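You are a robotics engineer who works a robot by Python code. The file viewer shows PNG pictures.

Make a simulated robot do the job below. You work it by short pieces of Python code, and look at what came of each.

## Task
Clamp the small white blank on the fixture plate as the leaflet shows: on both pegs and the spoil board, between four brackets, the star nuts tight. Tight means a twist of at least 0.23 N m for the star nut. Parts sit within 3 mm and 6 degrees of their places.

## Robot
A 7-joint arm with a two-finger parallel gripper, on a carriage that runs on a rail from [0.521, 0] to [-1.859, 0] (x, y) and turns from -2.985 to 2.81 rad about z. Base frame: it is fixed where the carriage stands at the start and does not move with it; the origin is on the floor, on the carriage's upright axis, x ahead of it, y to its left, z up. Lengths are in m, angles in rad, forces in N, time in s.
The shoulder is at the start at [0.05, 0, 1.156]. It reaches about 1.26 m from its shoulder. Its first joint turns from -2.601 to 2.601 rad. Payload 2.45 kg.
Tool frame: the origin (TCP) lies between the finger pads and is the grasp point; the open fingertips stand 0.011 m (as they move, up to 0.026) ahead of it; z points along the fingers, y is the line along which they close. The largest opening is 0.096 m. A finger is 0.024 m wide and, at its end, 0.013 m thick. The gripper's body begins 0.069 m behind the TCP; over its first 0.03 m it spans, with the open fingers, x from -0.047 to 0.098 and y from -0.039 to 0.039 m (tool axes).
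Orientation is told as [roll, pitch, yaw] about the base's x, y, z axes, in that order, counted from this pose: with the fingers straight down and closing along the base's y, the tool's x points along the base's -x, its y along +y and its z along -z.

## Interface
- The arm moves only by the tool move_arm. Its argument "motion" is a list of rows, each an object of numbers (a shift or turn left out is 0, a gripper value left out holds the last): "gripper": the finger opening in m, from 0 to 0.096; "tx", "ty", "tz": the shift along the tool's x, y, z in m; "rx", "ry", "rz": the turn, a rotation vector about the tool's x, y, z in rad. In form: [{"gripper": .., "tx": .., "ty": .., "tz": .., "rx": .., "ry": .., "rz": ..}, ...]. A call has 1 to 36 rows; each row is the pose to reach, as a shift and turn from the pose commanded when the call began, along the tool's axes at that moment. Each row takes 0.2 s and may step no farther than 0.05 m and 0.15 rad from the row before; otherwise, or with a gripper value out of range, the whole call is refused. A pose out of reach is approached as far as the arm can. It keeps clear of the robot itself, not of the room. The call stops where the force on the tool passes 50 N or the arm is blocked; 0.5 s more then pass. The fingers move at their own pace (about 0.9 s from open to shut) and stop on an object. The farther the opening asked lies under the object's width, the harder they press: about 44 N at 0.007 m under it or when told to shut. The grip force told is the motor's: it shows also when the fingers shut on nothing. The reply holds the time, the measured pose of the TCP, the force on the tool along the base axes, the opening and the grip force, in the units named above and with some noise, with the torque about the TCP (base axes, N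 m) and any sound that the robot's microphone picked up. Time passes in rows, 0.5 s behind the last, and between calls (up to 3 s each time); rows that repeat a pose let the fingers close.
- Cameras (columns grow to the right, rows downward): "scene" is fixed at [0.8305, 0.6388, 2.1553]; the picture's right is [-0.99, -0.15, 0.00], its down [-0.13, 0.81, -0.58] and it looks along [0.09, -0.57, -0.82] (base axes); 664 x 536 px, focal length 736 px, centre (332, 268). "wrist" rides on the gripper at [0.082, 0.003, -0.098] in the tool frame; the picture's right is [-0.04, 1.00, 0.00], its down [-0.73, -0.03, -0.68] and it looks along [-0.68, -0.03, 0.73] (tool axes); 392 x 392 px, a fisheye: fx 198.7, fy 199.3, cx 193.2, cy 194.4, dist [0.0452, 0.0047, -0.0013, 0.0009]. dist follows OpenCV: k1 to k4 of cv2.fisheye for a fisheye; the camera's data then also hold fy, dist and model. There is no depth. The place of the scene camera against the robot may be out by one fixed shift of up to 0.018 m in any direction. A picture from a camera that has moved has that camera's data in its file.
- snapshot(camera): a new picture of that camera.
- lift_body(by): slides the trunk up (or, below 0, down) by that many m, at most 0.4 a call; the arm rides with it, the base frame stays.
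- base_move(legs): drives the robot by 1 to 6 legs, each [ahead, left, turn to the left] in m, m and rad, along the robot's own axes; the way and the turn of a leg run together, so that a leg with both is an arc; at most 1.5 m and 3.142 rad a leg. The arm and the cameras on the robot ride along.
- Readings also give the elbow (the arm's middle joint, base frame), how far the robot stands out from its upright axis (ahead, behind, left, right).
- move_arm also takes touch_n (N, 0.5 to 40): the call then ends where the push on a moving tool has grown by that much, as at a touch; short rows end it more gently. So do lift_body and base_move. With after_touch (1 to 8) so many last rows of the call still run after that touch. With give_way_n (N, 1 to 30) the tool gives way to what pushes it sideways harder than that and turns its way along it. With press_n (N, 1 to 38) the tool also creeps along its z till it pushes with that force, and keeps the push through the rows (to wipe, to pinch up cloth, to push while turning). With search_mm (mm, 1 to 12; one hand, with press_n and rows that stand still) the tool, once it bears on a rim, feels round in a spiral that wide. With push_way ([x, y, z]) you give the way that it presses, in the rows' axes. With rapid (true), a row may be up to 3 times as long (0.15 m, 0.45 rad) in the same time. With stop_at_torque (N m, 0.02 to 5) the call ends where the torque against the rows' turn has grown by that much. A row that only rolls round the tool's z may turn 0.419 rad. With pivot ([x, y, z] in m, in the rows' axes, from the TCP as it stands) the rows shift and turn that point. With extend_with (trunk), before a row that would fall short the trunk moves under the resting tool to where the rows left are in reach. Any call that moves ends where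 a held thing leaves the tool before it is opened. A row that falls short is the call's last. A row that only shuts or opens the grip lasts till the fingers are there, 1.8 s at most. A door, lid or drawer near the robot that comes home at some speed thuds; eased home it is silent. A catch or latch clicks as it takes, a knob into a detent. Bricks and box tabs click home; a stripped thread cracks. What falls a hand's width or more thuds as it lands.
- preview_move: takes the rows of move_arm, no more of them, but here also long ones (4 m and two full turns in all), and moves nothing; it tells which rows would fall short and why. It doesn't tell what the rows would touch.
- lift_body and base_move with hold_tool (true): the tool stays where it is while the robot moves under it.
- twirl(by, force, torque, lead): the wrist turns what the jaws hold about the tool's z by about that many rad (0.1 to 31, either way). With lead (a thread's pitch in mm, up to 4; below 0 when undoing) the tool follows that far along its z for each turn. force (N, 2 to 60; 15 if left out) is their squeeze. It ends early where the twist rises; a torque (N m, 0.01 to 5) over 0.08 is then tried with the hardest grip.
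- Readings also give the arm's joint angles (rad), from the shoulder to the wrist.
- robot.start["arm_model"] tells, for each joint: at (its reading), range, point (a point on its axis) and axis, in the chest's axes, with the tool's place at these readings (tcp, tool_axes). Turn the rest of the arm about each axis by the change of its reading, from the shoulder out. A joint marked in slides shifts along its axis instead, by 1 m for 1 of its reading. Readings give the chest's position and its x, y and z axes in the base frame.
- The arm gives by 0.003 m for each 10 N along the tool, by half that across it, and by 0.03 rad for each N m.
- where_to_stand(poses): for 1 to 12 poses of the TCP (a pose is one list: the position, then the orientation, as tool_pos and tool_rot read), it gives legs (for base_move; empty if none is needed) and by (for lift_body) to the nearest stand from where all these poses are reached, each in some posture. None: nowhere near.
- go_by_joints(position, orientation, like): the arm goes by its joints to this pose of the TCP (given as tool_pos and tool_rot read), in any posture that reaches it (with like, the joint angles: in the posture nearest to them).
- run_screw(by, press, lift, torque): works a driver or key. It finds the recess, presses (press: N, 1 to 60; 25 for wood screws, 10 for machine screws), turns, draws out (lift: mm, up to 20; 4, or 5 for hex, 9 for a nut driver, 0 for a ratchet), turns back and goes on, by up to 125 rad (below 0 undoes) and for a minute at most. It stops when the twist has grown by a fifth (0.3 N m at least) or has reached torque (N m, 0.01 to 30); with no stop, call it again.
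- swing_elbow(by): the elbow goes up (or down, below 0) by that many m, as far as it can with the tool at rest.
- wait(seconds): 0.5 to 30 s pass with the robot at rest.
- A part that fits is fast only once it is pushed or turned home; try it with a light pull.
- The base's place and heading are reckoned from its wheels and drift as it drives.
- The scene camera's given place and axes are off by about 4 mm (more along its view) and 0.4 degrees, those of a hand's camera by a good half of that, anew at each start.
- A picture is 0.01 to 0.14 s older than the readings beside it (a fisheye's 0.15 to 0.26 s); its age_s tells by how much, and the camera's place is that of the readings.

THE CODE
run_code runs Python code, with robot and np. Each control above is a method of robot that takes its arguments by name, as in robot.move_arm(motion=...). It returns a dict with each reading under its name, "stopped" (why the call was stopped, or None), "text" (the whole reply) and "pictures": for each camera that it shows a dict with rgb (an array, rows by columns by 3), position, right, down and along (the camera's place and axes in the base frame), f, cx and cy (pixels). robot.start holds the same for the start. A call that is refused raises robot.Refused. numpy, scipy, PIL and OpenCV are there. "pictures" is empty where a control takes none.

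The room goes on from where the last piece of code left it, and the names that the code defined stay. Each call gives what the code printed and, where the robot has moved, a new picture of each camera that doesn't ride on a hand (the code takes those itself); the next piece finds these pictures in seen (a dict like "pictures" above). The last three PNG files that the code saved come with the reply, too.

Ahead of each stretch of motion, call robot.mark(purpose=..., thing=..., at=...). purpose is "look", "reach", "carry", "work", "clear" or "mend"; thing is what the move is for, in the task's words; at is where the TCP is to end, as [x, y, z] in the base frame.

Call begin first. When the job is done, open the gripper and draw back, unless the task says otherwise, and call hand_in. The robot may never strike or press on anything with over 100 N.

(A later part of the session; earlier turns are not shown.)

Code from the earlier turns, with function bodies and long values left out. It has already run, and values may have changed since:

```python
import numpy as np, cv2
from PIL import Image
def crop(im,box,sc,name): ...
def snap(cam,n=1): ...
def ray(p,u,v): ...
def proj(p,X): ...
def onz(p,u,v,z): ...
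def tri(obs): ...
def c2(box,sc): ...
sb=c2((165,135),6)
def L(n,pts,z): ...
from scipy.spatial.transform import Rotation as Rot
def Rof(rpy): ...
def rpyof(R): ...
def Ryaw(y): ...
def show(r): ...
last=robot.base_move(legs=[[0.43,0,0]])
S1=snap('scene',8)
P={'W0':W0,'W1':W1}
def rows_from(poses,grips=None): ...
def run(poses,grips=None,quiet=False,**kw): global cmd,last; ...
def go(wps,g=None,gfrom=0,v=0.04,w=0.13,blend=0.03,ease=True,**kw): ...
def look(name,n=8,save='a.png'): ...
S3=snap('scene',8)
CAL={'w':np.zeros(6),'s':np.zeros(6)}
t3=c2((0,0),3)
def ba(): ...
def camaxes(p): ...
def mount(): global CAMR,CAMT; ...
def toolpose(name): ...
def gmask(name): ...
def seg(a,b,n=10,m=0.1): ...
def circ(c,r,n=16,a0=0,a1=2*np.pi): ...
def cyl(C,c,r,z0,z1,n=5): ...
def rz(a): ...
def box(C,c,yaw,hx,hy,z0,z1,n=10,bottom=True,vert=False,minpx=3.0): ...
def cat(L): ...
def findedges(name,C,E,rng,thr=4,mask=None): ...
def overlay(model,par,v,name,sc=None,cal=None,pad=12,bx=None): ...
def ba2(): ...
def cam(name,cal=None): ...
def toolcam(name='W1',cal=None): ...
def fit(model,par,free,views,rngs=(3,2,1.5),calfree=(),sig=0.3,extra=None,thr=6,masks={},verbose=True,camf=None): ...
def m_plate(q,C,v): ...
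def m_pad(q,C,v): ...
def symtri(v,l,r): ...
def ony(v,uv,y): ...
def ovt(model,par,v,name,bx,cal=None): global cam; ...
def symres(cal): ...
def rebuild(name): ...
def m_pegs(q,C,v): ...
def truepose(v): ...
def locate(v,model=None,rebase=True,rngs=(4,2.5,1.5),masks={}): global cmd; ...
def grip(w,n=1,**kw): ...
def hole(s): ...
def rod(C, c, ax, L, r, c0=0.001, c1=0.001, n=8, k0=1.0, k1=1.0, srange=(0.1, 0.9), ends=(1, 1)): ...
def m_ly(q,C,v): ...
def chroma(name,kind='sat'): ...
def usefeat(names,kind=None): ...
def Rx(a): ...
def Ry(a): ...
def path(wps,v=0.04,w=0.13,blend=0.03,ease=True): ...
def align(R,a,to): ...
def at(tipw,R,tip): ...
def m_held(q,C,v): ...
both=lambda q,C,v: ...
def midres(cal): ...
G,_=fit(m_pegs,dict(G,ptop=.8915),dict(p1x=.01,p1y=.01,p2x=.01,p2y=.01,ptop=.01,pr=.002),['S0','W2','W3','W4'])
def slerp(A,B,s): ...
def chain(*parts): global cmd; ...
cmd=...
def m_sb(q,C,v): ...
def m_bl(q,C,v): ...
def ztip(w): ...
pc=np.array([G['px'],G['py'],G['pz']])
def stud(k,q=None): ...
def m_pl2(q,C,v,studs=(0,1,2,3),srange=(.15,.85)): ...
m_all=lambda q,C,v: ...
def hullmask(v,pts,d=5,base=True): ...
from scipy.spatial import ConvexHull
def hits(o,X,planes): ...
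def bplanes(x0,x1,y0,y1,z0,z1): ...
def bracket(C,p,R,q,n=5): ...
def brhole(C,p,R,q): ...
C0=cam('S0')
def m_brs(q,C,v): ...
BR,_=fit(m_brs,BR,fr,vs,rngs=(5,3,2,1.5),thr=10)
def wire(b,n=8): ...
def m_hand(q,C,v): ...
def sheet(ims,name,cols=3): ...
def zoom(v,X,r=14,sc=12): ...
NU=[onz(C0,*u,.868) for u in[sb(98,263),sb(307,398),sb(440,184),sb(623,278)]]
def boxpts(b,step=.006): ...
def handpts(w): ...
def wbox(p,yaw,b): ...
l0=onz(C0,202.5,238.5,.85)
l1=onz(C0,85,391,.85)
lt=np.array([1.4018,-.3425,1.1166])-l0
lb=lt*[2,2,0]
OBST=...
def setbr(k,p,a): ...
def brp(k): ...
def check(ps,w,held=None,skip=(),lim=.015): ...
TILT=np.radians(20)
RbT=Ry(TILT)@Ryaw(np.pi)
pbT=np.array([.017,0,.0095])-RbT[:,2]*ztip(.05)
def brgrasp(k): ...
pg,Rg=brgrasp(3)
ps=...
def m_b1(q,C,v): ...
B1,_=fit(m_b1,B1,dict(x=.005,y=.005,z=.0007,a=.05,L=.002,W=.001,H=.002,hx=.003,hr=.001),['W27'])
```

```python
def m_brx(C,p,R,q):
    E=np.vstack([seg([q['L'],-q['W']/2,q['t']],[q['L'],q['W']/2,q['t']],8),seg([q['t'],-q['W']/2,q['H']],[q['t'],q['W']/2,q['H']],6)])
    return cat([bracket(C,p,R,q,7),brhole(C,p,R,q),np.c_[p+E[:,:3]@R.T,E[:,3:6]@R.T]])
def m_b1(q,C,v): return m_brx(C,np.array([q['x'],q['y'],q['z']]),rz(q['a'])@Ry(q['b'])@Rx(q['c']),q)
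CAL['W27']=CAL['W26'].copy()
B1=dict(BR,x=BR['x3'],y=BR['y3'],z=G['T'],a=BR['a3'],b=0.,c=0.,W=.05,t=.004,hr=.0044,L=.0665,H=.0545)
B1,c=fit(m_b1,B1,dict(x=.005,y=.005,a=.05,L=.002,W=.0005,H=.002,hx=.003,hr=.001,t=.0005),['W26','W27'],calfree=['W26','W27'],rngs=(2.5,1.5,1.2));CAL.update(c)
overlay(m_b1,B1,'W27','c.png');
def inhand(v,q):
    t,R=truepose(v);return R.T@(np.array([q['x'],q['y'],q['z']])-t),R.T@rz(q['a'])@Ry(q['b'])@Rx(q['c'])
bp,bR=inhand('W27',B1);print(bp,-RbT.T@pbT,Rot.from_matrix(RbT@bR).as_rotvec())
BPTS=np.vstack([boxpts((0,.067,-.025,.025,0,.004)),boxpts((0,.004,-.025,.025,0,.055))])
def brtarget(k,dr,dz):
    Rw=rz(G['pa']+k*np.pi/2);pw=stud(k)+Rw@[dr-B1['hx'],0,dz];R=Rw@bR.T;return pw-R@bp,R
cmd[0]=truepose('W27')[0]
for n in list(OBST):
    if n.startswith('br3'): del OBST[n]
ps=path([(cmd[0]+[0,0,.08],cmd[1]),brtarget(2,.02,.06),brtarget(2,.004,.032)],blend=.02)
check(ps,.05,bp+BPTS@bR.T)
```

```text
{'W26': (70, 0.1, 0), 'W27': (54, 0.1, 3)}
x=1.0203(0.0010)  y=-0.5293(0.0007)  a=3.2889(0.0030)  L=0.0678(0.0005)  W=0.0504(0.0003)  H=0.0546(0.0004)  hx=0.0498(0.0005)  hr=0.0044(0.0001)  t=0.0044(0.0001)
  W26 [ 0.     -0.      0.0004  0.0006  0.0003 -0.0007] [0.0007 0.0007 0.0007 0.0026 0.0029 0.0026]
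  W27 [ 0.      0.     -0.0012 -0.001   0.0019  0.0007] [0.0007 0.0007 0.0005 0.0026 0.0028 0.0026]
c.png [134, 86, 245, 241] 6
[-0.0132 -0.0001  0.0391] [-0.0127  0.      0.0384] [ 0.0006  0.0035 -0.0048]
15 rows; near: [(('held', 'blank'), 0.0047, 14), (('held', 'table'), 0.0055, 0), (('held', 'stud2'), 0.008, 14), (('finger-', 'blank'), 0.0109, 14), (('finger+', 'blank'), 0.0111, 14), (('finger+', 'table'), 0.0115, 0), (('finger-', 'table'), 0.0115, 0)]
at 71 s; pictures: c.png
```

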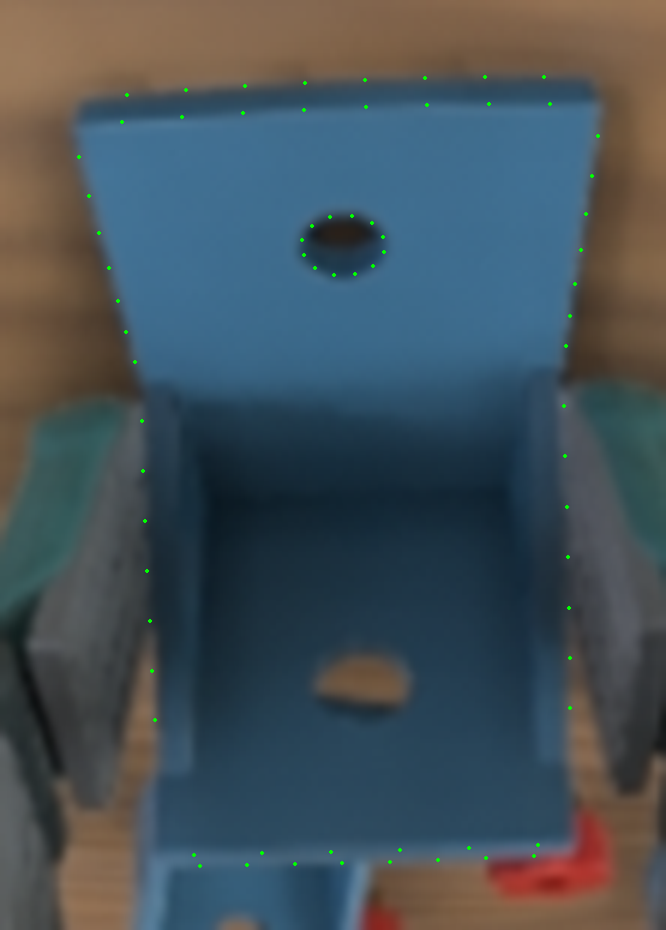

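```python
robot.mark(purpose='carry',thing='first bracket',at=brtarget(2,0,0)[0].tolist())
run(ps);look('W28');P['S28']=snap('scene',8)
BLP=dict(x=G['px'],y=G['py'],a=G['pa'],hx=.0289,hy=.0289,z=G['pz']+.138,z0=G['pz']+.008)
def heldmask(v,blank=True):
    t,R=truepose(v);pts=[t+(bp+np.array(X)@bR.T)@R.T for X in([[x,y,z] for x in(0,.068) for y in(-.025,0,.025) for z in(0,.004)],[[x,y,z] for x,z in[(0,0),(.03,0),(0,.055),(.004,.055)] for y in(-.025,0,.025)])]
    return hullmask(v,pts)
def unocc(C,E):
    E=E.copy();o=C['position'];PLN=wbox(pc,0,(-.031,.031,-.031,.031,0,.14));d=E[:,:3]-o;den=d@PLN[:,:3].T;s=-(PLN[:,:3]@o+PLN[:,3])/np.where(np.abs(den)<1e-12,1e-12,den)
    s0=np.where(den<0,s,-np.inf).max(1);s1=np.where(den>0,s,np.inf).min(1);E[(s0<s1)&(s0<1)&(s1>0),6]=0;return E
def m_fix(q,C,v): return cat([unocc(C,m_pl2(q,C,v)),m_bl(BLP,C,v)])
rebuild('W28');locate('W28',m_fix,masks={'W28':heldmask('W28')})
def brstate(v,k):
    t,R=truepose(v);p=t+R@bp;Rw=R@bR;e=Rot.from_matrix(Rw).as_euler('xyz')
    q=dict(B1,x=p[0],y=p[1],z=p[2],a=e[2],b=e[1],c=e[0])
    print('hole-stud',p+Rw@[B1['hx'],0,0]-stud(k),'tilt',e[:2],'yaw',(e[2]-G['pa']-k*np.pi/2+np.pi)%(2*np.pi)-np.pi);return q
q=brstate('W28',2)
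_=fit(m_b1,q,dict(x=.002,y=.002,z=.002,a=.02,b=.02),['W28'],rngs=(1.5,));print(q['x'],q['y'],q['z'],q['a'],q['b'])
overlay(lambda q,C,v:cat([m_b1(q,C,v),m_fix(G,C,v)]),q,'W28','a.png',3);
overlay(lambda q,C,v:cat([m_b1(q,C,v),m_fix(G,C,v)]),q,'W28','b.png',bx=[140,60,240,160]);
```

```text
{'clock': 74.0, 'tool_pos': [1.0595, -0.2015, 0.935], 'tool_rot': [0.001, -0.345, 0.006], 'contact_force': [-0.1, -0.4, -3.1], 'moment': [0.01, 0.01, 0.04], 'width': 0.0497, 'gripper_force': 26.3, 'stopped': None}
{"joints allow a turn about the tool's z of": [3.316, -2.443]}
W28 cam in tool [ 0.082   0.0036 -0.0967] in cmd [ 0.0829  0.0017 -0.0984]
{'W28': (67, 0.11, 4)}

  W28 [-0.0002 -0.0001 -0.      0.0019 -0.0001 -0.0008] [0.0001 0.0004 0.0001 0.002  0.0016 0.0009]
W28 hand at [ 1.0595 -0.2014  0.9347] [ 0.0017 -0.3451  0.004 ] minus cmd [-0.0014 -0.0015  0.0009]
hole-stud [-0.0054 -0.0015  0.0329] tilt [-0.001  -0.0004] yaw 0.0010090323955367353
{'W28': (49, 0.09, 0)}
x=1.0852(0.0002)  y=-0.2013(0.0002)  z=0.9025(0.0001)  a=3.1424(0.0034)  b=0.0041(0.0049)
1.0851548322758287 -0.20132717878604653 0.9023824162175786 3.141340730074197 -0.0004159126463783025
a.png [23, 14, 362, 313] 3
b.png [140, 60, 240, 160] 10
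at 74 s; pictures: scene, a.png, b.png
```

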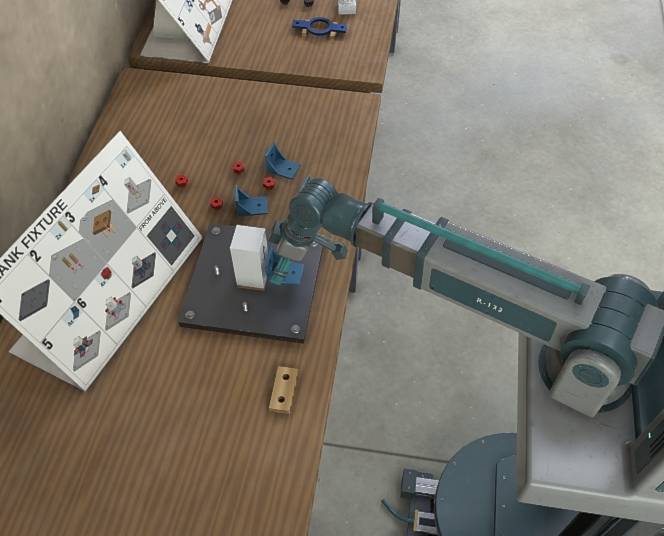

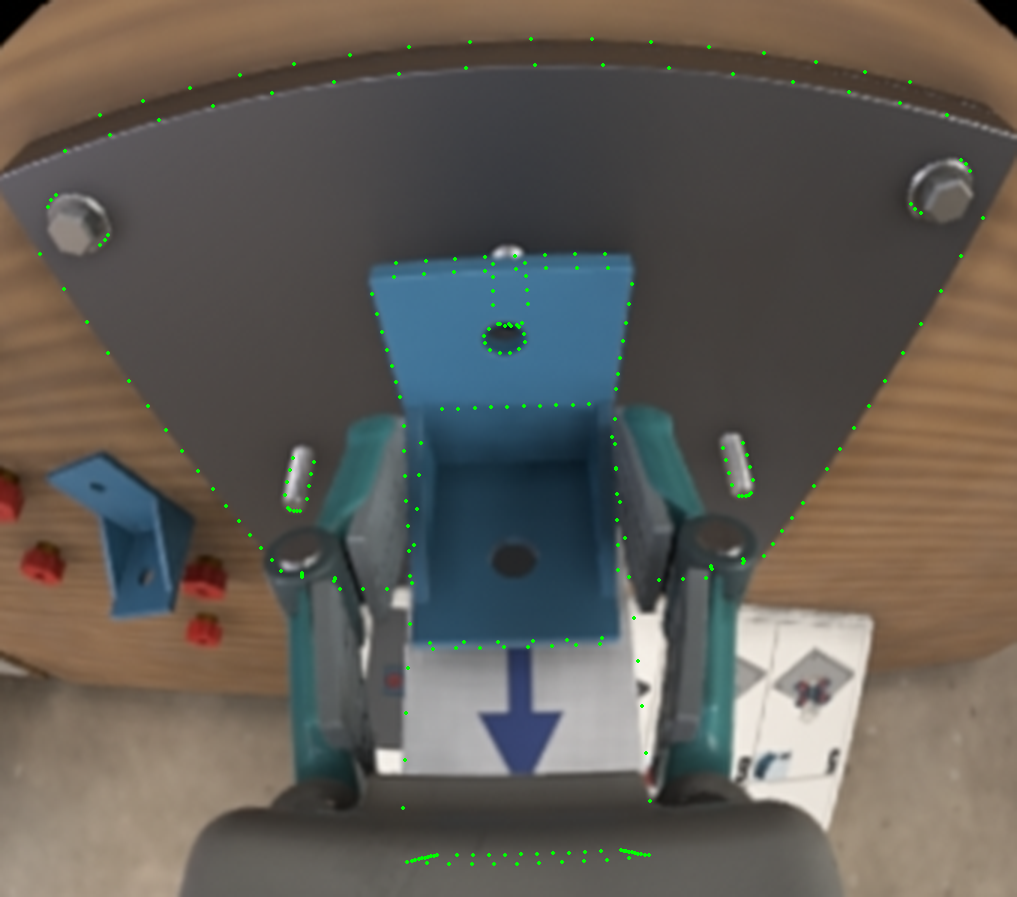

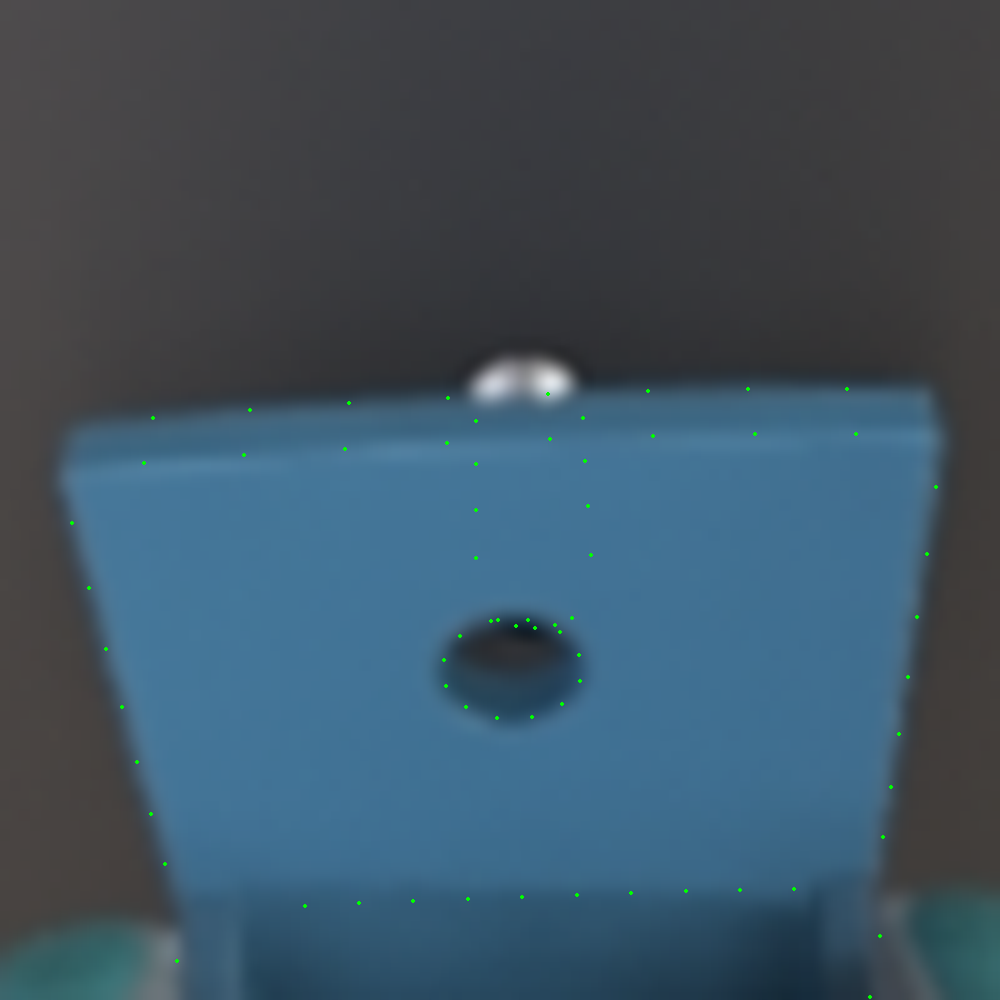

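```python
NV=[28]
def newview(model=None,mask=None,save=None,rngs=(3,1.5)):
    NV[0]+=1;v=f'W{NV[0]}';p=snap('wrist',6);p['tool']=(np.array(last['tool_pos']),Rof(last['tool_rot']));p['width']=last['width'];P[v]=p;rebuild(v)
    if model:
        _,c=fit(model,G,{},[v],rngs=rngs,calfree=[v],masks={v:mask(v)} if mask else {},verbose=False);CAL[v]=c[v]
        t,R=truepose(v);print(v,'corr',c[v],'hand',t,'minus cmd',t-cmd[0]);cmd[0]=t.copy()
    if save: crop(p['rgb'],(0,0,392,392),3,save)
    return v
def brerr(v,k):
    t,R=truepose(v);return t+R@(bp+bR@[B1['hx'],0,0])-stud(k)
e=brerr('W28',2)
go([(cmd[0]-e+[-.0004,-.0004,.0265],cmd[1])])
v=newview(m_fix,heldmask);q=brstate(v,2)
mb=lambda q,C,v:cat([m_b1(q,C,v),m_fix(G,C,v)])
overlay(mb,q,v,'a.png',bx=[140,60,240,160]);
def brinsert(v,k):
    e=brerr(v,k);e[:2]*=.7;Rc=cmd[1]
    ps=[(cmd[0]-e+[0,0,z],Rc) for z in [.025,.0235,.022,.020,.017,.013,.009,.005,.0025,.001,0,-.001,-.002,-.003]]
    run(ps,touch_n=7);cmd[1]=Rc
    v=newview(m_fix,heldmask);q=brstate(v,k);overlay(mb,q,v,'b.png',bx=[110,60,270,250],sc=6);return v
if np.abs(brerr(v,2)[:2]).max()<.0012: v=brinsert(v,2)
```

```text
{'clock': 74.7, 'tool_pos': [1.0658, -0.1981, 0.9279], 'tool_rot': [-0.003, -0.343, 0.007], 'contact_force': [-0.5, 0.2, -2.7], 'moment': [0.01, 0.0, -0.01], 'width': 0.0497, 'gripper_force': 26.0, 'stopped': None}
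{"joints allow a turn about the tool's z of": [3.316, -2.618]}
W29 corr [-0.0015 -0.0012  0.      0.0014 -0.0009 -0.0017] hand [ 1.0644 -0.1996  0.9279] minus cmd [-0.0001  0.0008 -0.0004]
hole-stud [-0.0005  0.0003  0.0261] tilt [ 0.0014 -0.0008] yaw 0.0008255882444778706
a.png [140, 60, 240, 160] 10
{'clock': 77.9, 'tool_pos': [1.0653, -0.1998, 0.9031], 'tool_rot': [-0.001, -0.343, 0.007], 'contact_force': [-0.1, -0.1, -1.5], 'moment': [0.02, 0.01, 0.04], 'width': 0.0497, 'gripper_force': 25.4, 'stopped': "stopped in row 14: the force on the tool changed by as much as was asked; the commanded pose now lies on the row's line, as far along as the tool got"}
{"joints allow a turn about the tool's z of": [3.316, -2.443], 'stopped in row 14': "the force on the tool changed by as much as was asked; the commanded pose now lies on the row's line, as far along as the tool got"}
W30 corr [ 0.0002 -0.001  -0.0002  0.0041 -0.0014 -0.0009] hand [ 1.0655 -0.2006  0.9025] minus cmd [ 0.0002 -0.0008 -0.0006]
hole-stud [ 0.0006 -0.0007  0.0007] tilt [-0.0017  0.0004] yaw 0.0018306056657042546
b.png [110, 60, 270, 250] 6
at 78 s; pictures: scene, a.png, b.png
```

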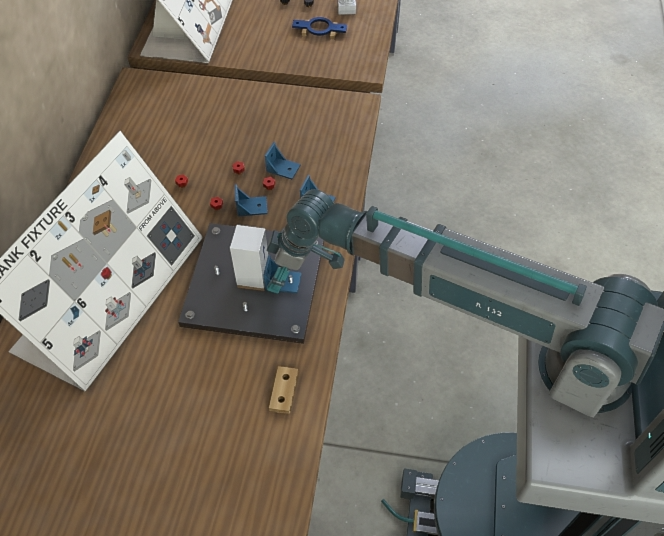

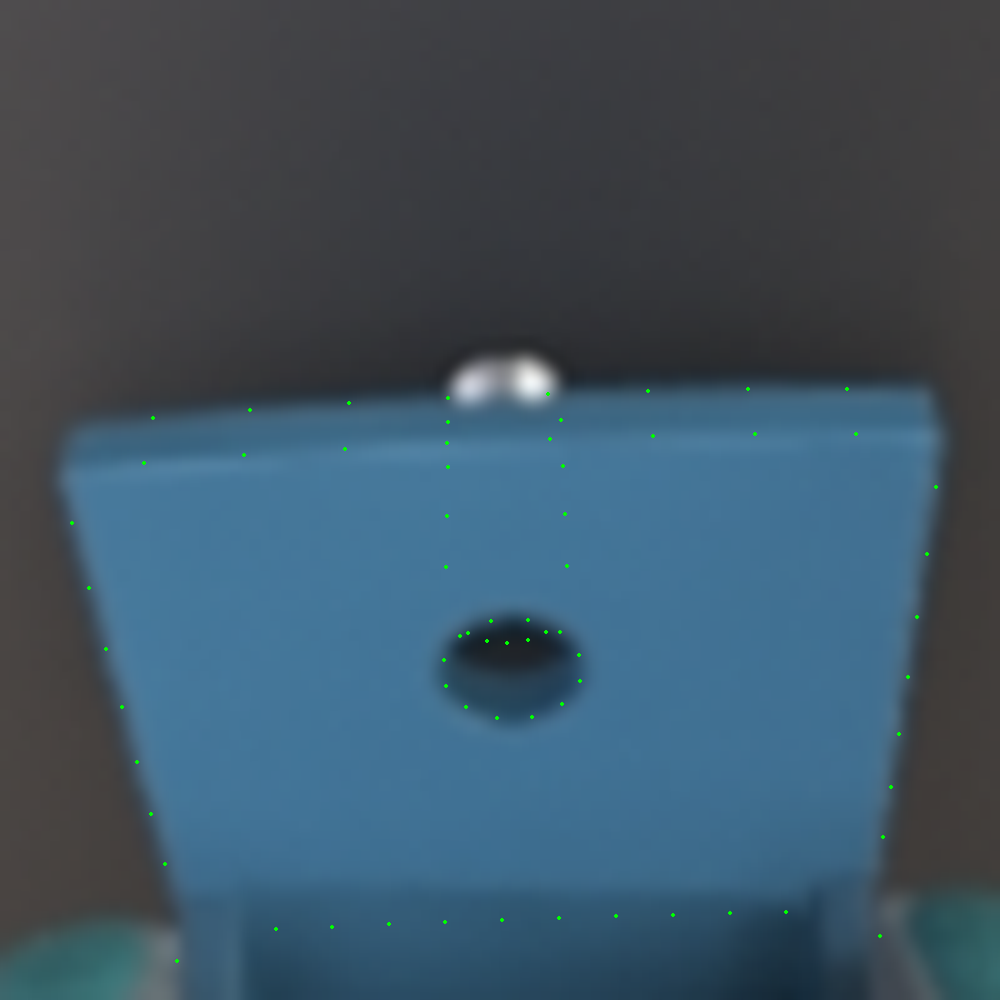

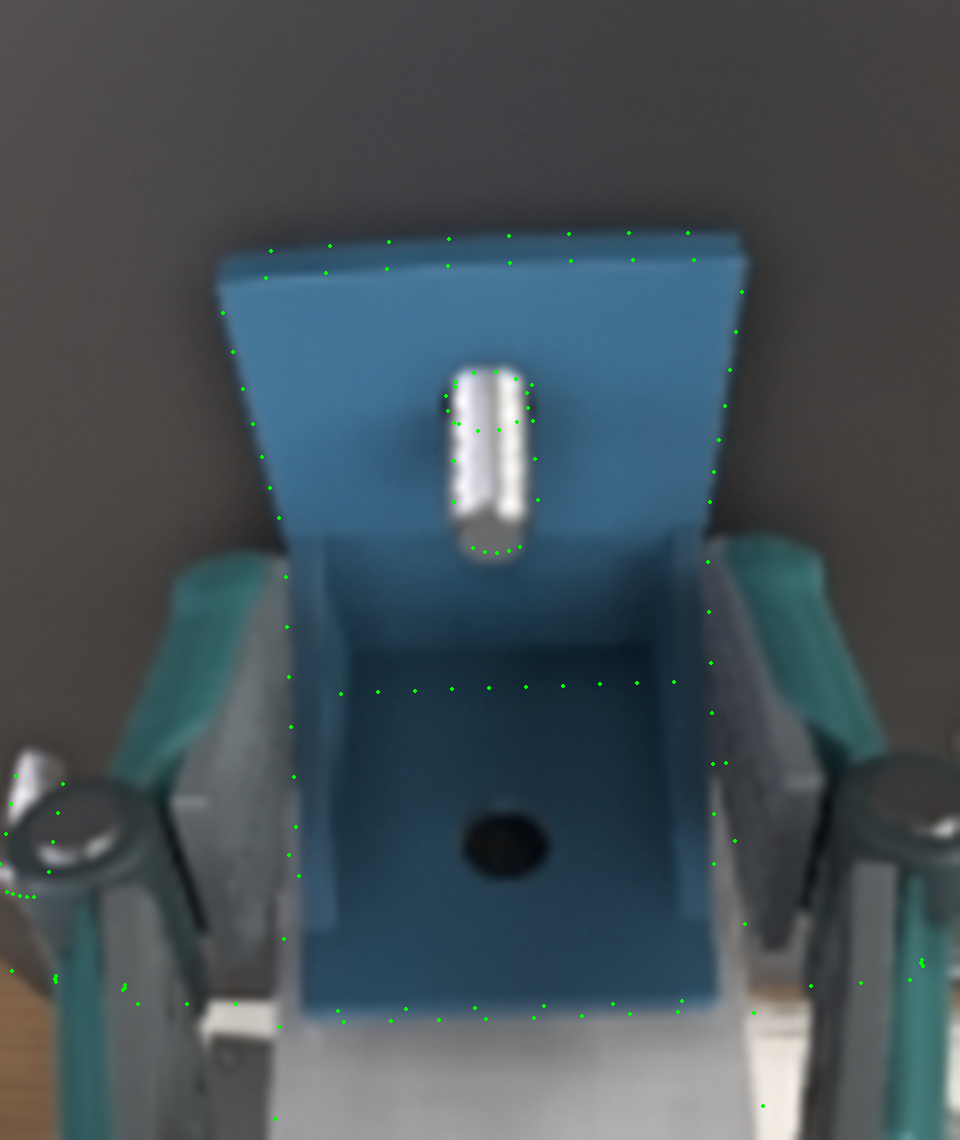

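```python
G['sh']=.0245
BR.update({k:B1[k] for k in['L','W','H','t','hx','hr']})
ORD=['first','second','third','fourth'];LEFT=[0,1,2]
def placed(k,name):
    a_=G['pa']+k*np.pi/2;setbr(name,stud(k)-rz(a_)@[.05,0,0],a_)
def m_left(q,C,v): return cat([m_brx(C,brp(k)[0],rz(brp(k)[1]),BR) for k in LEFT])
def fitbr(v,k,q=None,rngs=(3.,2,1.2)):
    p,a_=brp(k);q=q or dict(B1,x=p[0],y=p[1],z=p[2],a=a_,b=0.,c=0.)
    usefeat([v],'blue');q,_=fit(lambda q,C,v:bracket(C,np.array([q['x'],q['y'],q['z']]),rz(q['a']),q,7),q,dict(x=.005,y=.005,a=.05),[v],rngs=(6,3),verbose=False,thr=10);usefeat([v])
    q,_=fit(m_b1,q,dict(x=.005,y=.005,z=.001,a=.05),[v],rngs=(2,1.5,1.2));return q
def fetch(k,n,wps):
    global bp,bR
    pg,Rg=brgrasp(k)
    ps=path(wps+[(pg+[0,0,.075],Rg),(pg+[0,0,.035],Rg)],blend=.022,w=.145)
    if check(ps,.068)<.004: return False
    robot.mark(purpose='clear',thing=ORD[n-1]+' bracket',at=list(map(float,wps[0][0])))
    grip(.068,quiet=True)
    robot.mark(purpose='reach',thing=ORD[n]+' bracket',at=pg.tolist())
    run(ps)
    if last['stopped']: return False
    v=newview();q=fitbr(v,k);cmd[0]=truepose(v)[0]
    pg=np.array([q['x'],q['y'],q['z']])+rz(q['a'])@pbT;Rg=rz(q['a'])@RbT
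    if np.linalg.norm(pg-brgrasp(k)[0])>.004: print('moved?');return False
    ps=path([(pg,Rg)],v=.016)
    if check(ps,.068,skip=('table',f'br{k}'))<.003: return False
    run(ps,quiet=True);grip(.0442)
    v=newview();q=fitbr(v,k,q);cmd[0]=truepose(v)[0];overlay(m_b1,q,v,'c.png')
    bp,bR=inhand(v,q);print('in hand',bp,Rot.from_matrix(RbT@bR).as_rotvec())
    for nme in list(OBST):
        if nme.startswith(f'br{k}'): del OBST[nme]
    LEFT.remove(k);return .047<last['width']<.052
placed(2,'A')
ok=fetch(2,1,[(cmd[0]+[-.025,0,.06],cmd[1])])
if ok:
    pt,Rt=brtarget(1,.004,.032);z=pt[2]+.04
    ps=path([(np.r_[cmd[0][:2],z],cmd[1]),(np.array([1.02,-.16,z]),slerp(cmd[1],Rt,.55)),(np.array([1.085,-.115,z]),slerp(cmd[1],Rt,.9)),(brtarget(1,.016,.06)),(pt,Rt)],blend=.025)
    check(ps,.05,bp+BPTS@bR.T,lim=.025)
```

```text
12 rows; near: [(('finger+', 'brAg-1'), 0.0082, 0), (('finger+', 'brAw'), 0.0083, 0), (('finger+', 'br2w'), 0.009, 11), (('finger-', 'br2w'), 0.009, 11), (('finger-', 'blank'), 0.0096, 0), (('finger-', 'brAw'), 0.0097, 0), (('finger-', 'brAg1'), 0.0097, 0), (('finger+', 'br2g-1'), 0.0097, 11), (('finger-', 'br2g1'), 0.0097, 11), (('finger+', 'blank'), 0.0098, 0), (('finger-', 'brAf'), 0.0109, 0), (('block', 'blank'), 0.011, 0), (('finger+', 'brAf'), 0.011, 0), (('knuckle-', 'brAw'), 0.0148, 0), (('finger-', 'plate'), 0.0149, 0), (('finger+', 'plate'), 0.015, 0)]
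{'clock': 81.4, 'tool_pos': [1.0319, -0.4458, 0.9176], 'tool_rot': [-0.002, -0.354, -0.218], 'contact_force': [-0.2, 0.0, 0.6], 'moment': [0.0, -0.02, 0.02], 'width': 0.0679, 'gripper_force': 0.1, 'stopped': None}
{"joints allow a turn about the tool's z of": [3.491, -2.443]}
{'W31': (69, 0.12, 0)}
x=1.0570(0.0001)  y=-0.4512(0.0001)  z=0.8487(0.0001)  a=2.9220(0.0021)
6 rows; near: []
{'clock': 84.0, 'tool_pos': [1.033, -0.447, 0.8808], 'tool_rot': [-0.002, -0.351, -0.218], 'contact_force': [0.8, 0.0, 0.1], 'moment': [-0.02, 0.0, 0.01], 'width': 0.0496, 'gripper_force': 25.9, 'stopped': None}
{'mean force': [-0.02, -0.3, -0.03], "joints allow a turn about the tool's z of": [3.491, -2.443]}
{'W32': (17, 0.3, 2)}
x=1.0668(0.0003)  y=-0.4515(0.0003)  z=0.8479(0.0002)  a=2.9546(0.0051)
c.png [138, 96, 243, 244] 6
in hand [-0.0206  0.0024  0.0428] [-0.0034 -0.0038  0.0319]
19 rows; near: [(('held', 'table'), 0.0032, 0), (('held', 'blank'), 0.0047, 18), (('held', 'stud1'), 0.008, 18), (('held', 'brAw'), 0.0092, 18), (('held', 'brAg-1'), 0.0092, 18), (('finger+', 'table'), 0.0101, 0), (('finger-', 'table'), 0.0101, 0), (('finger+', 'blank'), 0.0181, 18), (('finger+', 'stud1'), 0.0194, 18), (('finger-', 'blank'), 0.0202, 18), (('finger-', 'stud1'), 0.0221, 18), (('block', 'blank'), 0.0222, 18), (('knuckle+', 'blank'), 0.0235, 10), (('finger-', 'brAw'), 0.0247, 18), (('finger-', 'brAg-1'), 0.0247, 18)]
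at 84 s; pictures: scene, c.png
```

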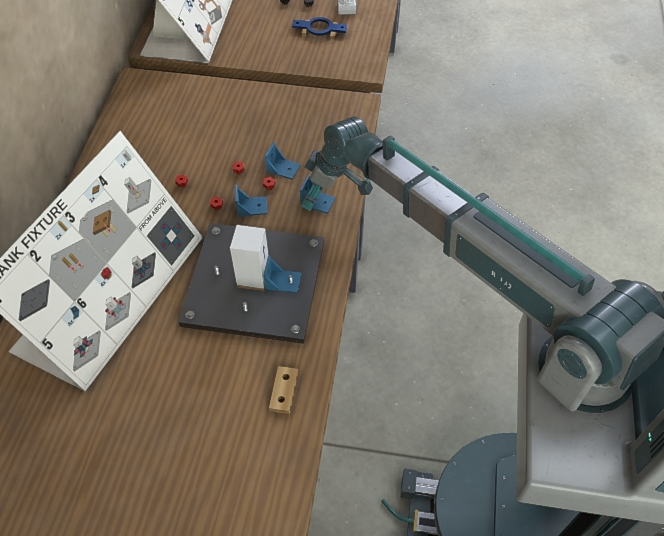

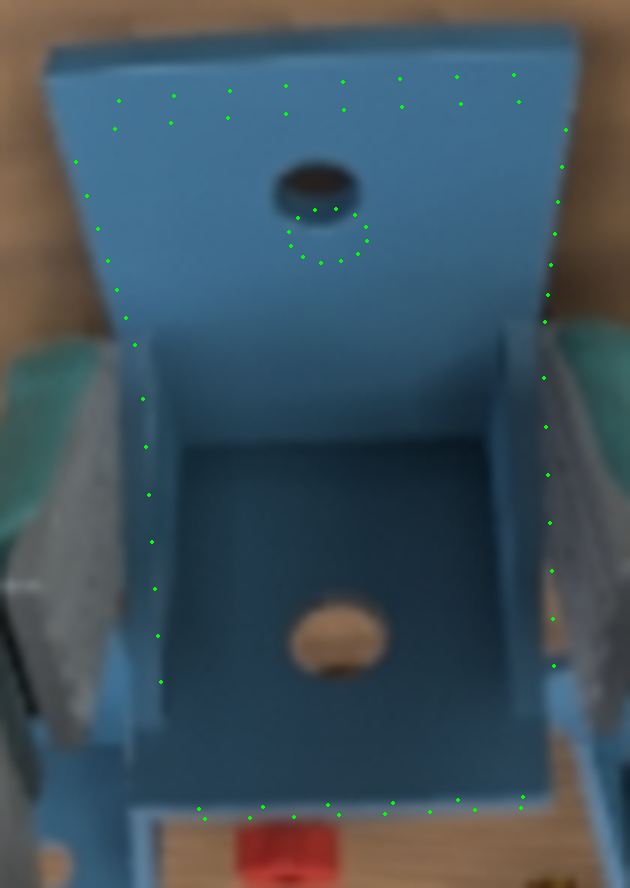

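```python
def score(model,q,v,mask=None):
    C=cam(v);E=model(q,C,v);e,n,ok=findedges(v,C,E,1.2,6,mask);r=((proj(C,E[:,:3])-e)*n).sum(1)[ok];return np.exp(-(r/.4)**2).sum()
def fitbr(v,k,q=None,held=False):
    p,a_=brp(k);q=q or dict(B1,x=p[0],y=p[1],z=p[2],a=a_,b=0.,c=0.);q=dict(q,z=G['T']);best=[]
    if P[v]['width']<.053:
        t,R=truepose(v);o=np.array([q['x'],q['y'],q['z']]);o-=R[:,1]*((o-t)@R[:,1]);q.update(x=o[0],y=o[1],a=np.arctan2(R[1,0],R[0,0])%(2*np.pi));ys=[0]
    else: ys=[-.0015,0,.0015]
    for dx in(-.003,-.0015,0,.0015,.003):
        for dy in ys:
            q1,_=fit(m_b1,dict(q,x=q['x']+dx,y=q['y']+dy),dict(x=.005,y=.005,z=.001,a=.05),[v],rngs=(2,1.5,1.2),verbose=False);best.append((score(m_b1,q1,v),q1))
    s_,q=max(best,key=lambda b:b[0]);print(v,'score',round(s_),{k:round(q[k],4) for k in'xyza'});return q
v='W32';q=fitbr(v,2);overlay(m_b1,q,v,'c.png')
bp,bR=inhand(v,q);print('in hand',bp,Rot.from_matrix(RbT@bR).as_rotvec())
pt,Rt=brtarget(1,.004,.032);z=pt[2]+.045
ps=path([(np.r_[cmd[0][:2],z],cmd[1]),(np.array([1.02,-.16,z]),slerp(cmd[1],Rt,.55)),(np.array([1.085,-.11,z]),slerp(cmd[1],Rt,.9)),(brtarget(1,.016,.068)),(pt,Rt)],blend=.025)
check(ps,.05,bp+BPTS@bR.T,lim=.02)
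```

```text
W32 score 41 {'x': np.float64(1.0574), 'y': np.float64(-0.4518), 'z': np.float64(0.8506), 'a': np.float64(2.9251)}
c.png [133, 87, 245, 243] 6
in hand [-0.013   0.0001  0.0372] [-0.0034 -0.0038  0.0023]
19 rows; near: [(('held', 'blank'), 0.0047, 18), (('held', 'table'), 0.006, 0), (('held', 'stud1'), 0.008, 18), (('held', 'brAw'), 0.0092, 18), (('held', 'brAg-1'), 0.0092, 18), (('finger+', 'blank'), 0.0101, 18), (('finger+', 'table'), 0.0102, 0), (('finger-', 'table'), 0.0102, 0), (('finger-', 'blank'), 0.0103, 18), (('finger-', 'brAw'), 0.0148, 18), (('finger-', 'brAg-1'), 0.0148, 18), (('block', 'blank'), 0.0166, 18)]
at 84 s; pictures: c.png
```

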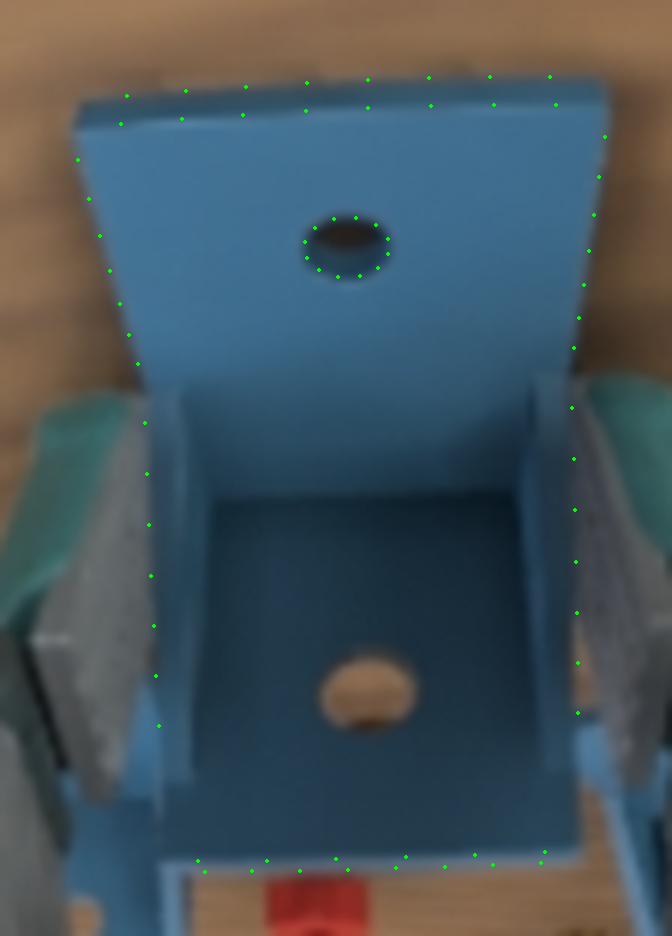

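```python
DONE=[2]
BHULL=([[x,y,z] for x in(0,.068) for y in(-.025,0,.025) for z in(0,.004)],[[x,y,z] for x,z in[(0,0),(.03,0),(0,.055),(.004,.055)] for y in(-.025,0,.025)])
def placedhulls(): return [stud(k)+(np.array(X)-[.05,0,0])@rz(k*np.pi/2).T for k in DONE for X in BHULL]
def heldmask(v):
    t,R=truepose(v);return hullmask(v,[t+(bp+np.array(X)@bR.T)@R.T for X in BHULL]+placedhulls())
def seat(k,n,ps):
    robot.mark(purpose='carry',thing=ORD[n]+' bracket',at=brtarget(k,0,0)[0].tolist())
    run(ps)
    if last['stopped']: return False
    v=newview(m_fix,heldmask,rngs=(4,2.5,1.5));q=brstate(v,k);overlay(mb,q,v,'a.png',3)
    q1,_=fit(m_b1,q,dict(x=.002,y=.002,z=.002,a=.02,b=.02),[v],rngs=(2,1.5),verbose=False);d=np.array([q1[c]-q[c] for c in'xyzab']);print('slip',d,score(m_b1,q1,v))
    if np.abs(d[:3]).max()>.001 or abs(d[4])>.02 or score(m_b1,q1,v)<20: return False
    e=brerr(v,k);out=rz(k*np.pi/2)[:,0];lat=rz(k*np.pi/2)[:,1]
    go([(cmd[0]-e+out*.0003+lat*(e@lat)*.25+[0,0,.028],cmd[1])],quiet=True)
    v=newview(m_fix,heldmask);q=brstate(v,k);overlay(mb,q,v,'c.png',bx=[140,60,240,160],sc=7)
    if np.abs(brerr(v,k)[:2]).max()>.0015: return False
    v=brinsert(v,k);return brerr(v,k)[2]<.002
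print(seat(1,1,ps))
```

```text
{'clock': 88.2, 'tool_pos': [1.1204, -0.1404, 0.9306], 'tool_rot': [0.002, -0.348, -1.568], 'contact_force': [-0.5, 0.4, -2.8], 'moment': [0.0, -0.04, 0.0], 'width': 0.0492, 'gripper_force': 26.2, 'stopped': None}
{"joints allow a turn about the tool's z of": [1.396, -4.363]}
W33 corr [-0.0003 -0.      0.0009  0.0005 -0.0002 -0.0018] hand [ 1.1201 -0.1406  0.9317] minus cmd [-0.0007  0.0002 -0.0002]
hole-stud [-0.0007  0.0043  0.032 ] tilt [-0.0045 -0.0048] yaw 0.005041142738397841
a.png [20, 13, 364, 317] 3
slip [-0.0004 -0.0004 -0.0001 -0.0076  0.0088] 31.43094479360698
W34 corr [-0.0007 -0.0011 -0.0014  0.0003  0.0022 -0.0005] hand [ 1.1203 -0.1446  0.9264] minus cmd [-0.0004  0.     -0.0014]
hole-stud [-0.0007  0.0003  0.0267] tilt [-0.0025 -0.005 ] yaw 0.006445826961356982
c.png [140, 60, 240, 160] 7
{'clock': 92.7, 'tool_pos': [1.1217, -0.1444, 0.9009], 'tool_rot': [0.001, -0.35, -1.567], 'contact_force': [-0.7, 0.2, -1.7], 'moment': [0.05, 0.05, 0.02], 'width': 0.0492, 'gripper_force': 26.4, 'stopped': "stopped in row 14: the force on the tool changed by as much as was asked; the commanded pose now lies on the row's line, as far along as the tool got"}
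{"joints allow a turn about the tool's z of": [1.396, -4.363], 'stopped in row 14': "the force on the tool changed by as much as was asked; the commanded pose now lies on the row's line, as far along as the tool got"}
W35 corr [-0.0007 -0.0002 -0.0006 -0.0012  0.0024 -0.0006] hand [ 1.1214 -0.1449  0.9003] minus cmd [-0.0003 -0.0005 -0.0006]
hole-stud [ 0.0003 -0.0001  0.0005] tilt [ 0.0001 -0.0008] yaw 0.00669149324105156
b.png [110, 60, 270, 250] 6
True
at 93 s; pictures: scene, a.png, c.png, b.png
```

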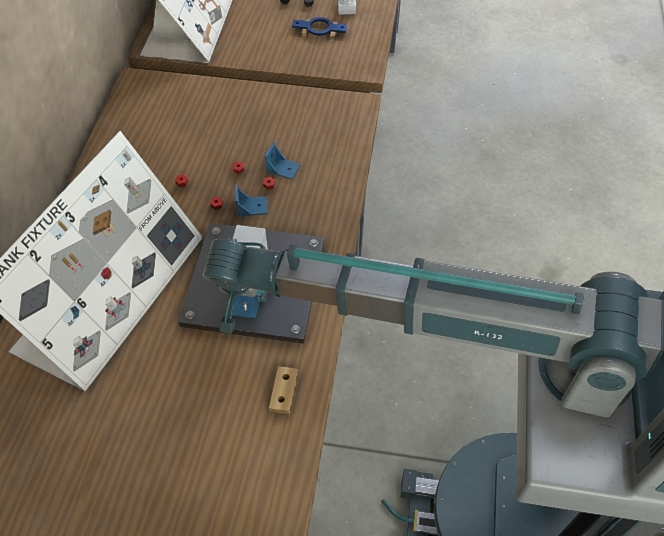

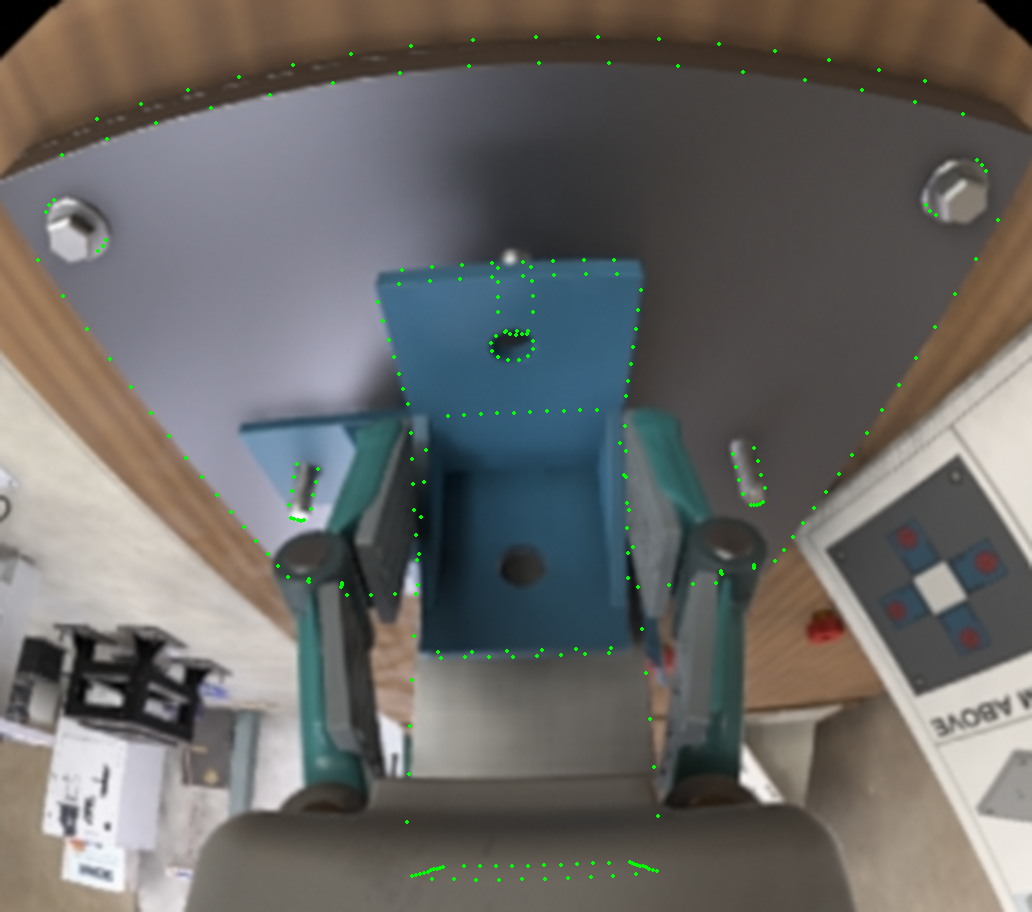

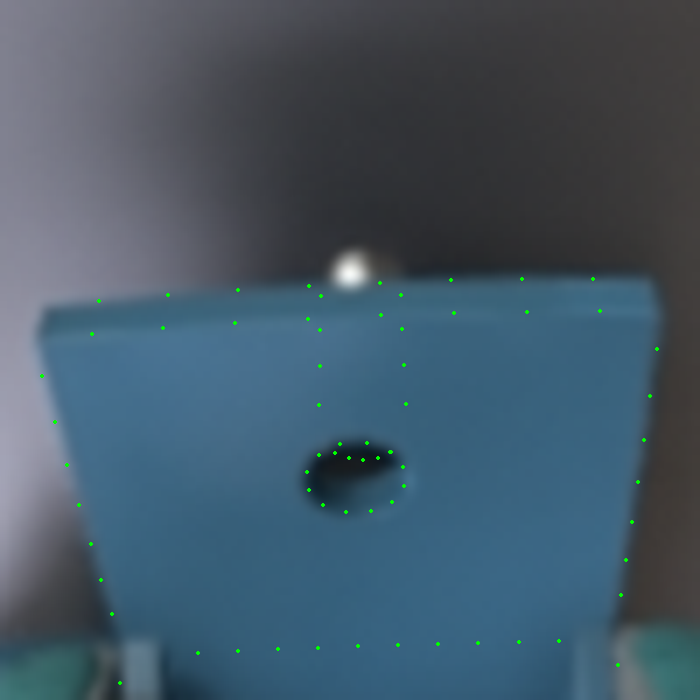

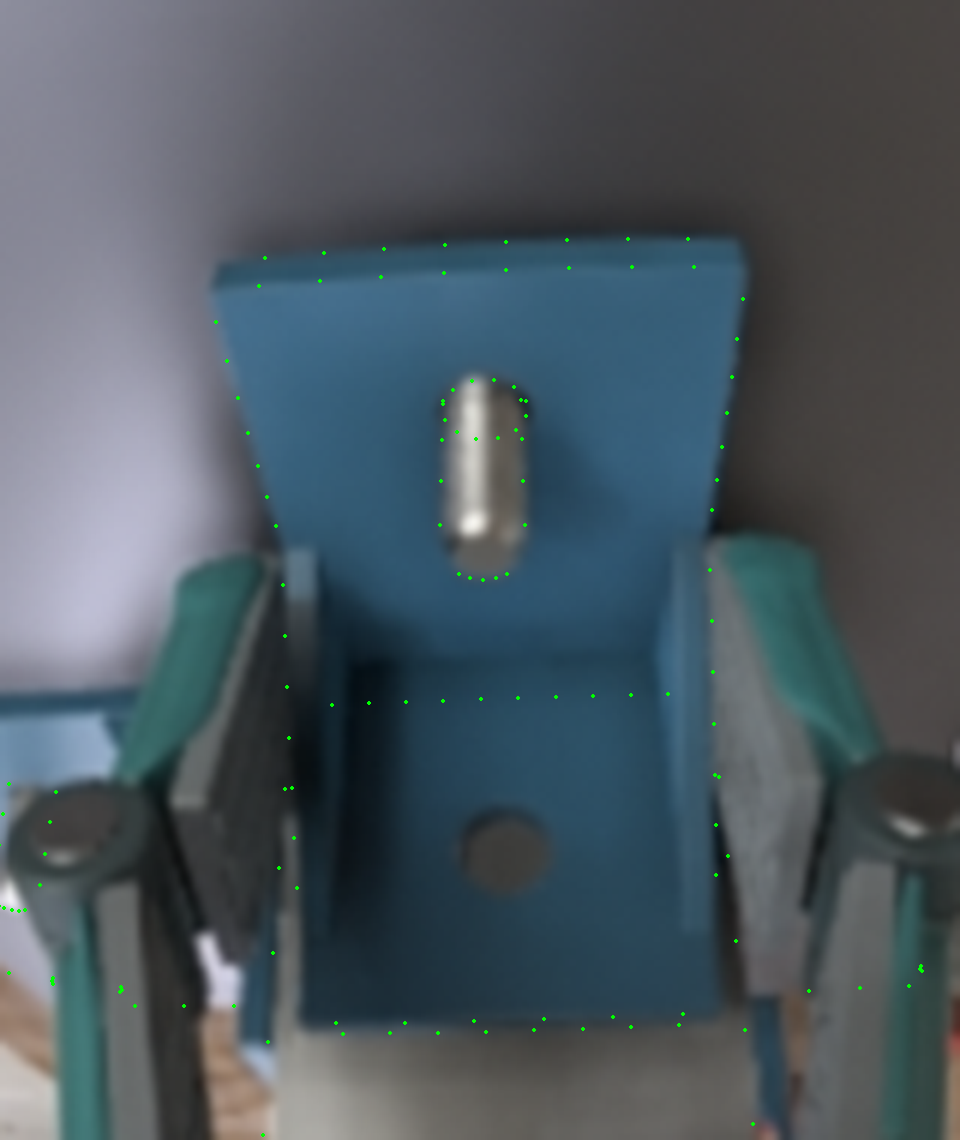

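```python
placed(1,'B');DONE.append(1)
pg,Rg=brgrasp(0)
ok=fetch(0,2,[(cmd[0]+[0,.025,.06],cmd[1]),(cmd[0]+[.005,.02,.17],slerp(cmd[1],Rg,.25)),(np.array([1.15,-.31,1.07]),slerp(cmd[1],Rg,.7))])
if ok:
    pt,Rt=brtarget(3,.004,.032);z=pt[2]+.04
    ps=path([(np.r_[cmd[0][:2],z-.02],cmd[1]),(np.array([1.14,-.32,z]),slerp(cmd[1],Rt,.7)),(brtarget(3,.016,.068)),(pt,Rt)],blend=.025,w=.14)
    check(ps,.05,bp+BPTS@bR.T,lim=.02)
```

```text
19 rows; near: [(('finger-', 'brBw'), 0.0085, 0), (('finger-', 'brBg1'), 0.0085, 0), (('finger-', 'brBf'), 0.0088, 0), (('finger+', 'br0w'), 0.009, 17), (('finger-', 'br0w'), 0.009, 18), (('finger+', 'blank'), 0.0093, 0), (('finger+', 'brBf'), 0.0095, 0), (('finger+', 'brBw'), 0.0095, 0), (('finger+', 'brBg-1'), 0.0095, 0), (('finger-', 'blank'), 0.0095, 0), (('finger+', 'br0g-1'), 0.0097, 18), (('finger-', 'br0g1'), 0.0097, 18), (('block', 'blank'), 0.0115, 0), (('finger+', 'plate'), 0.0125, 0), (('finger-', 'plate'), 0.0128, 0), (('finger-', 'brAw'), 0.014, 0), (('finger-', 'brAg-1'), 0.014, 0), (('knuckle+', 'brBw'), 0.0149, 0)]
{'clock': 97.6, 'tool_pos': [1.1786, -0.4045, 0.917], 'tool_rot': [0.003, -0.347, 0.262], 'contact_force': [-0.5, 0.0, 0.1], 'moment': [0.02, 0.0, 0.01], 'width': 0.068, 'gripper_force': 0.0, 'stopped': None}
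{"joints allow a turn about the tool's z of": [3.84, -2.094]}
W36 score 56 {'x': np.float64(1.2039), 'y': np.float64(-0.3965), 'z': np.float64(0.8496), 'a': np.float64(3.399)}
6 rows; near: []
{'clock': 100.3, 'tool_pos': [1.1799, -0.4027, 0.8813], 'tool_rot': [0.003, -0.347, 0.26], 'contact_force': [-0.8, 0.5, 0.1], 'moment': [0.09, -0.01, -0.01], 'width': 0.0497, 'gripper_force': 25.6, 'stopped': None}
{'mean force': [0.03, -0.11, 0.08], "joints allow a turn about the tool's z of": [3.84, -2.094]}
W37 score 40 {'x': np.float64(1.204), 'y': np.float64(-0.3962), 'z': np.float64(0.8503), 'a': np.float64(3.3976)}
c.png [134, 86, 245, 243] 6
in hand [-0.0127 -0.0001  0.0377] [ 0.002   0.001  -0.0063]
16 rows; near: [(('held', 'blank'), 0.0047, 15), (('held', 'table'), 0.0057, 0), (('held', 'stud3'), 0.008, 15), (('held', 'brAw'), 0.0092, 15), (('held', 'brAg1'), 0.0092, 15), (('finger-', 'blank'), 0.0099, 15), (('finger+', 'blank'), 0.0102, 15), (('finger+', 'table'), 0.0105, 0), (('finger-', 'table'), 0.0105, 0), (('finger+', 'brAw'), 0.0148, 15), (('finger+', 'brAg1'), 0.0148, 15), (('held', 'nut3'), 0.0167, 0), (('block', 'blank'), 0.0172, 15), (('finger-', 'nut3'), 0.0182, 0), (('knuckle-', 'blank'), 0.0197, 15)]
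at 100 s; pictures: scene, c.png
```

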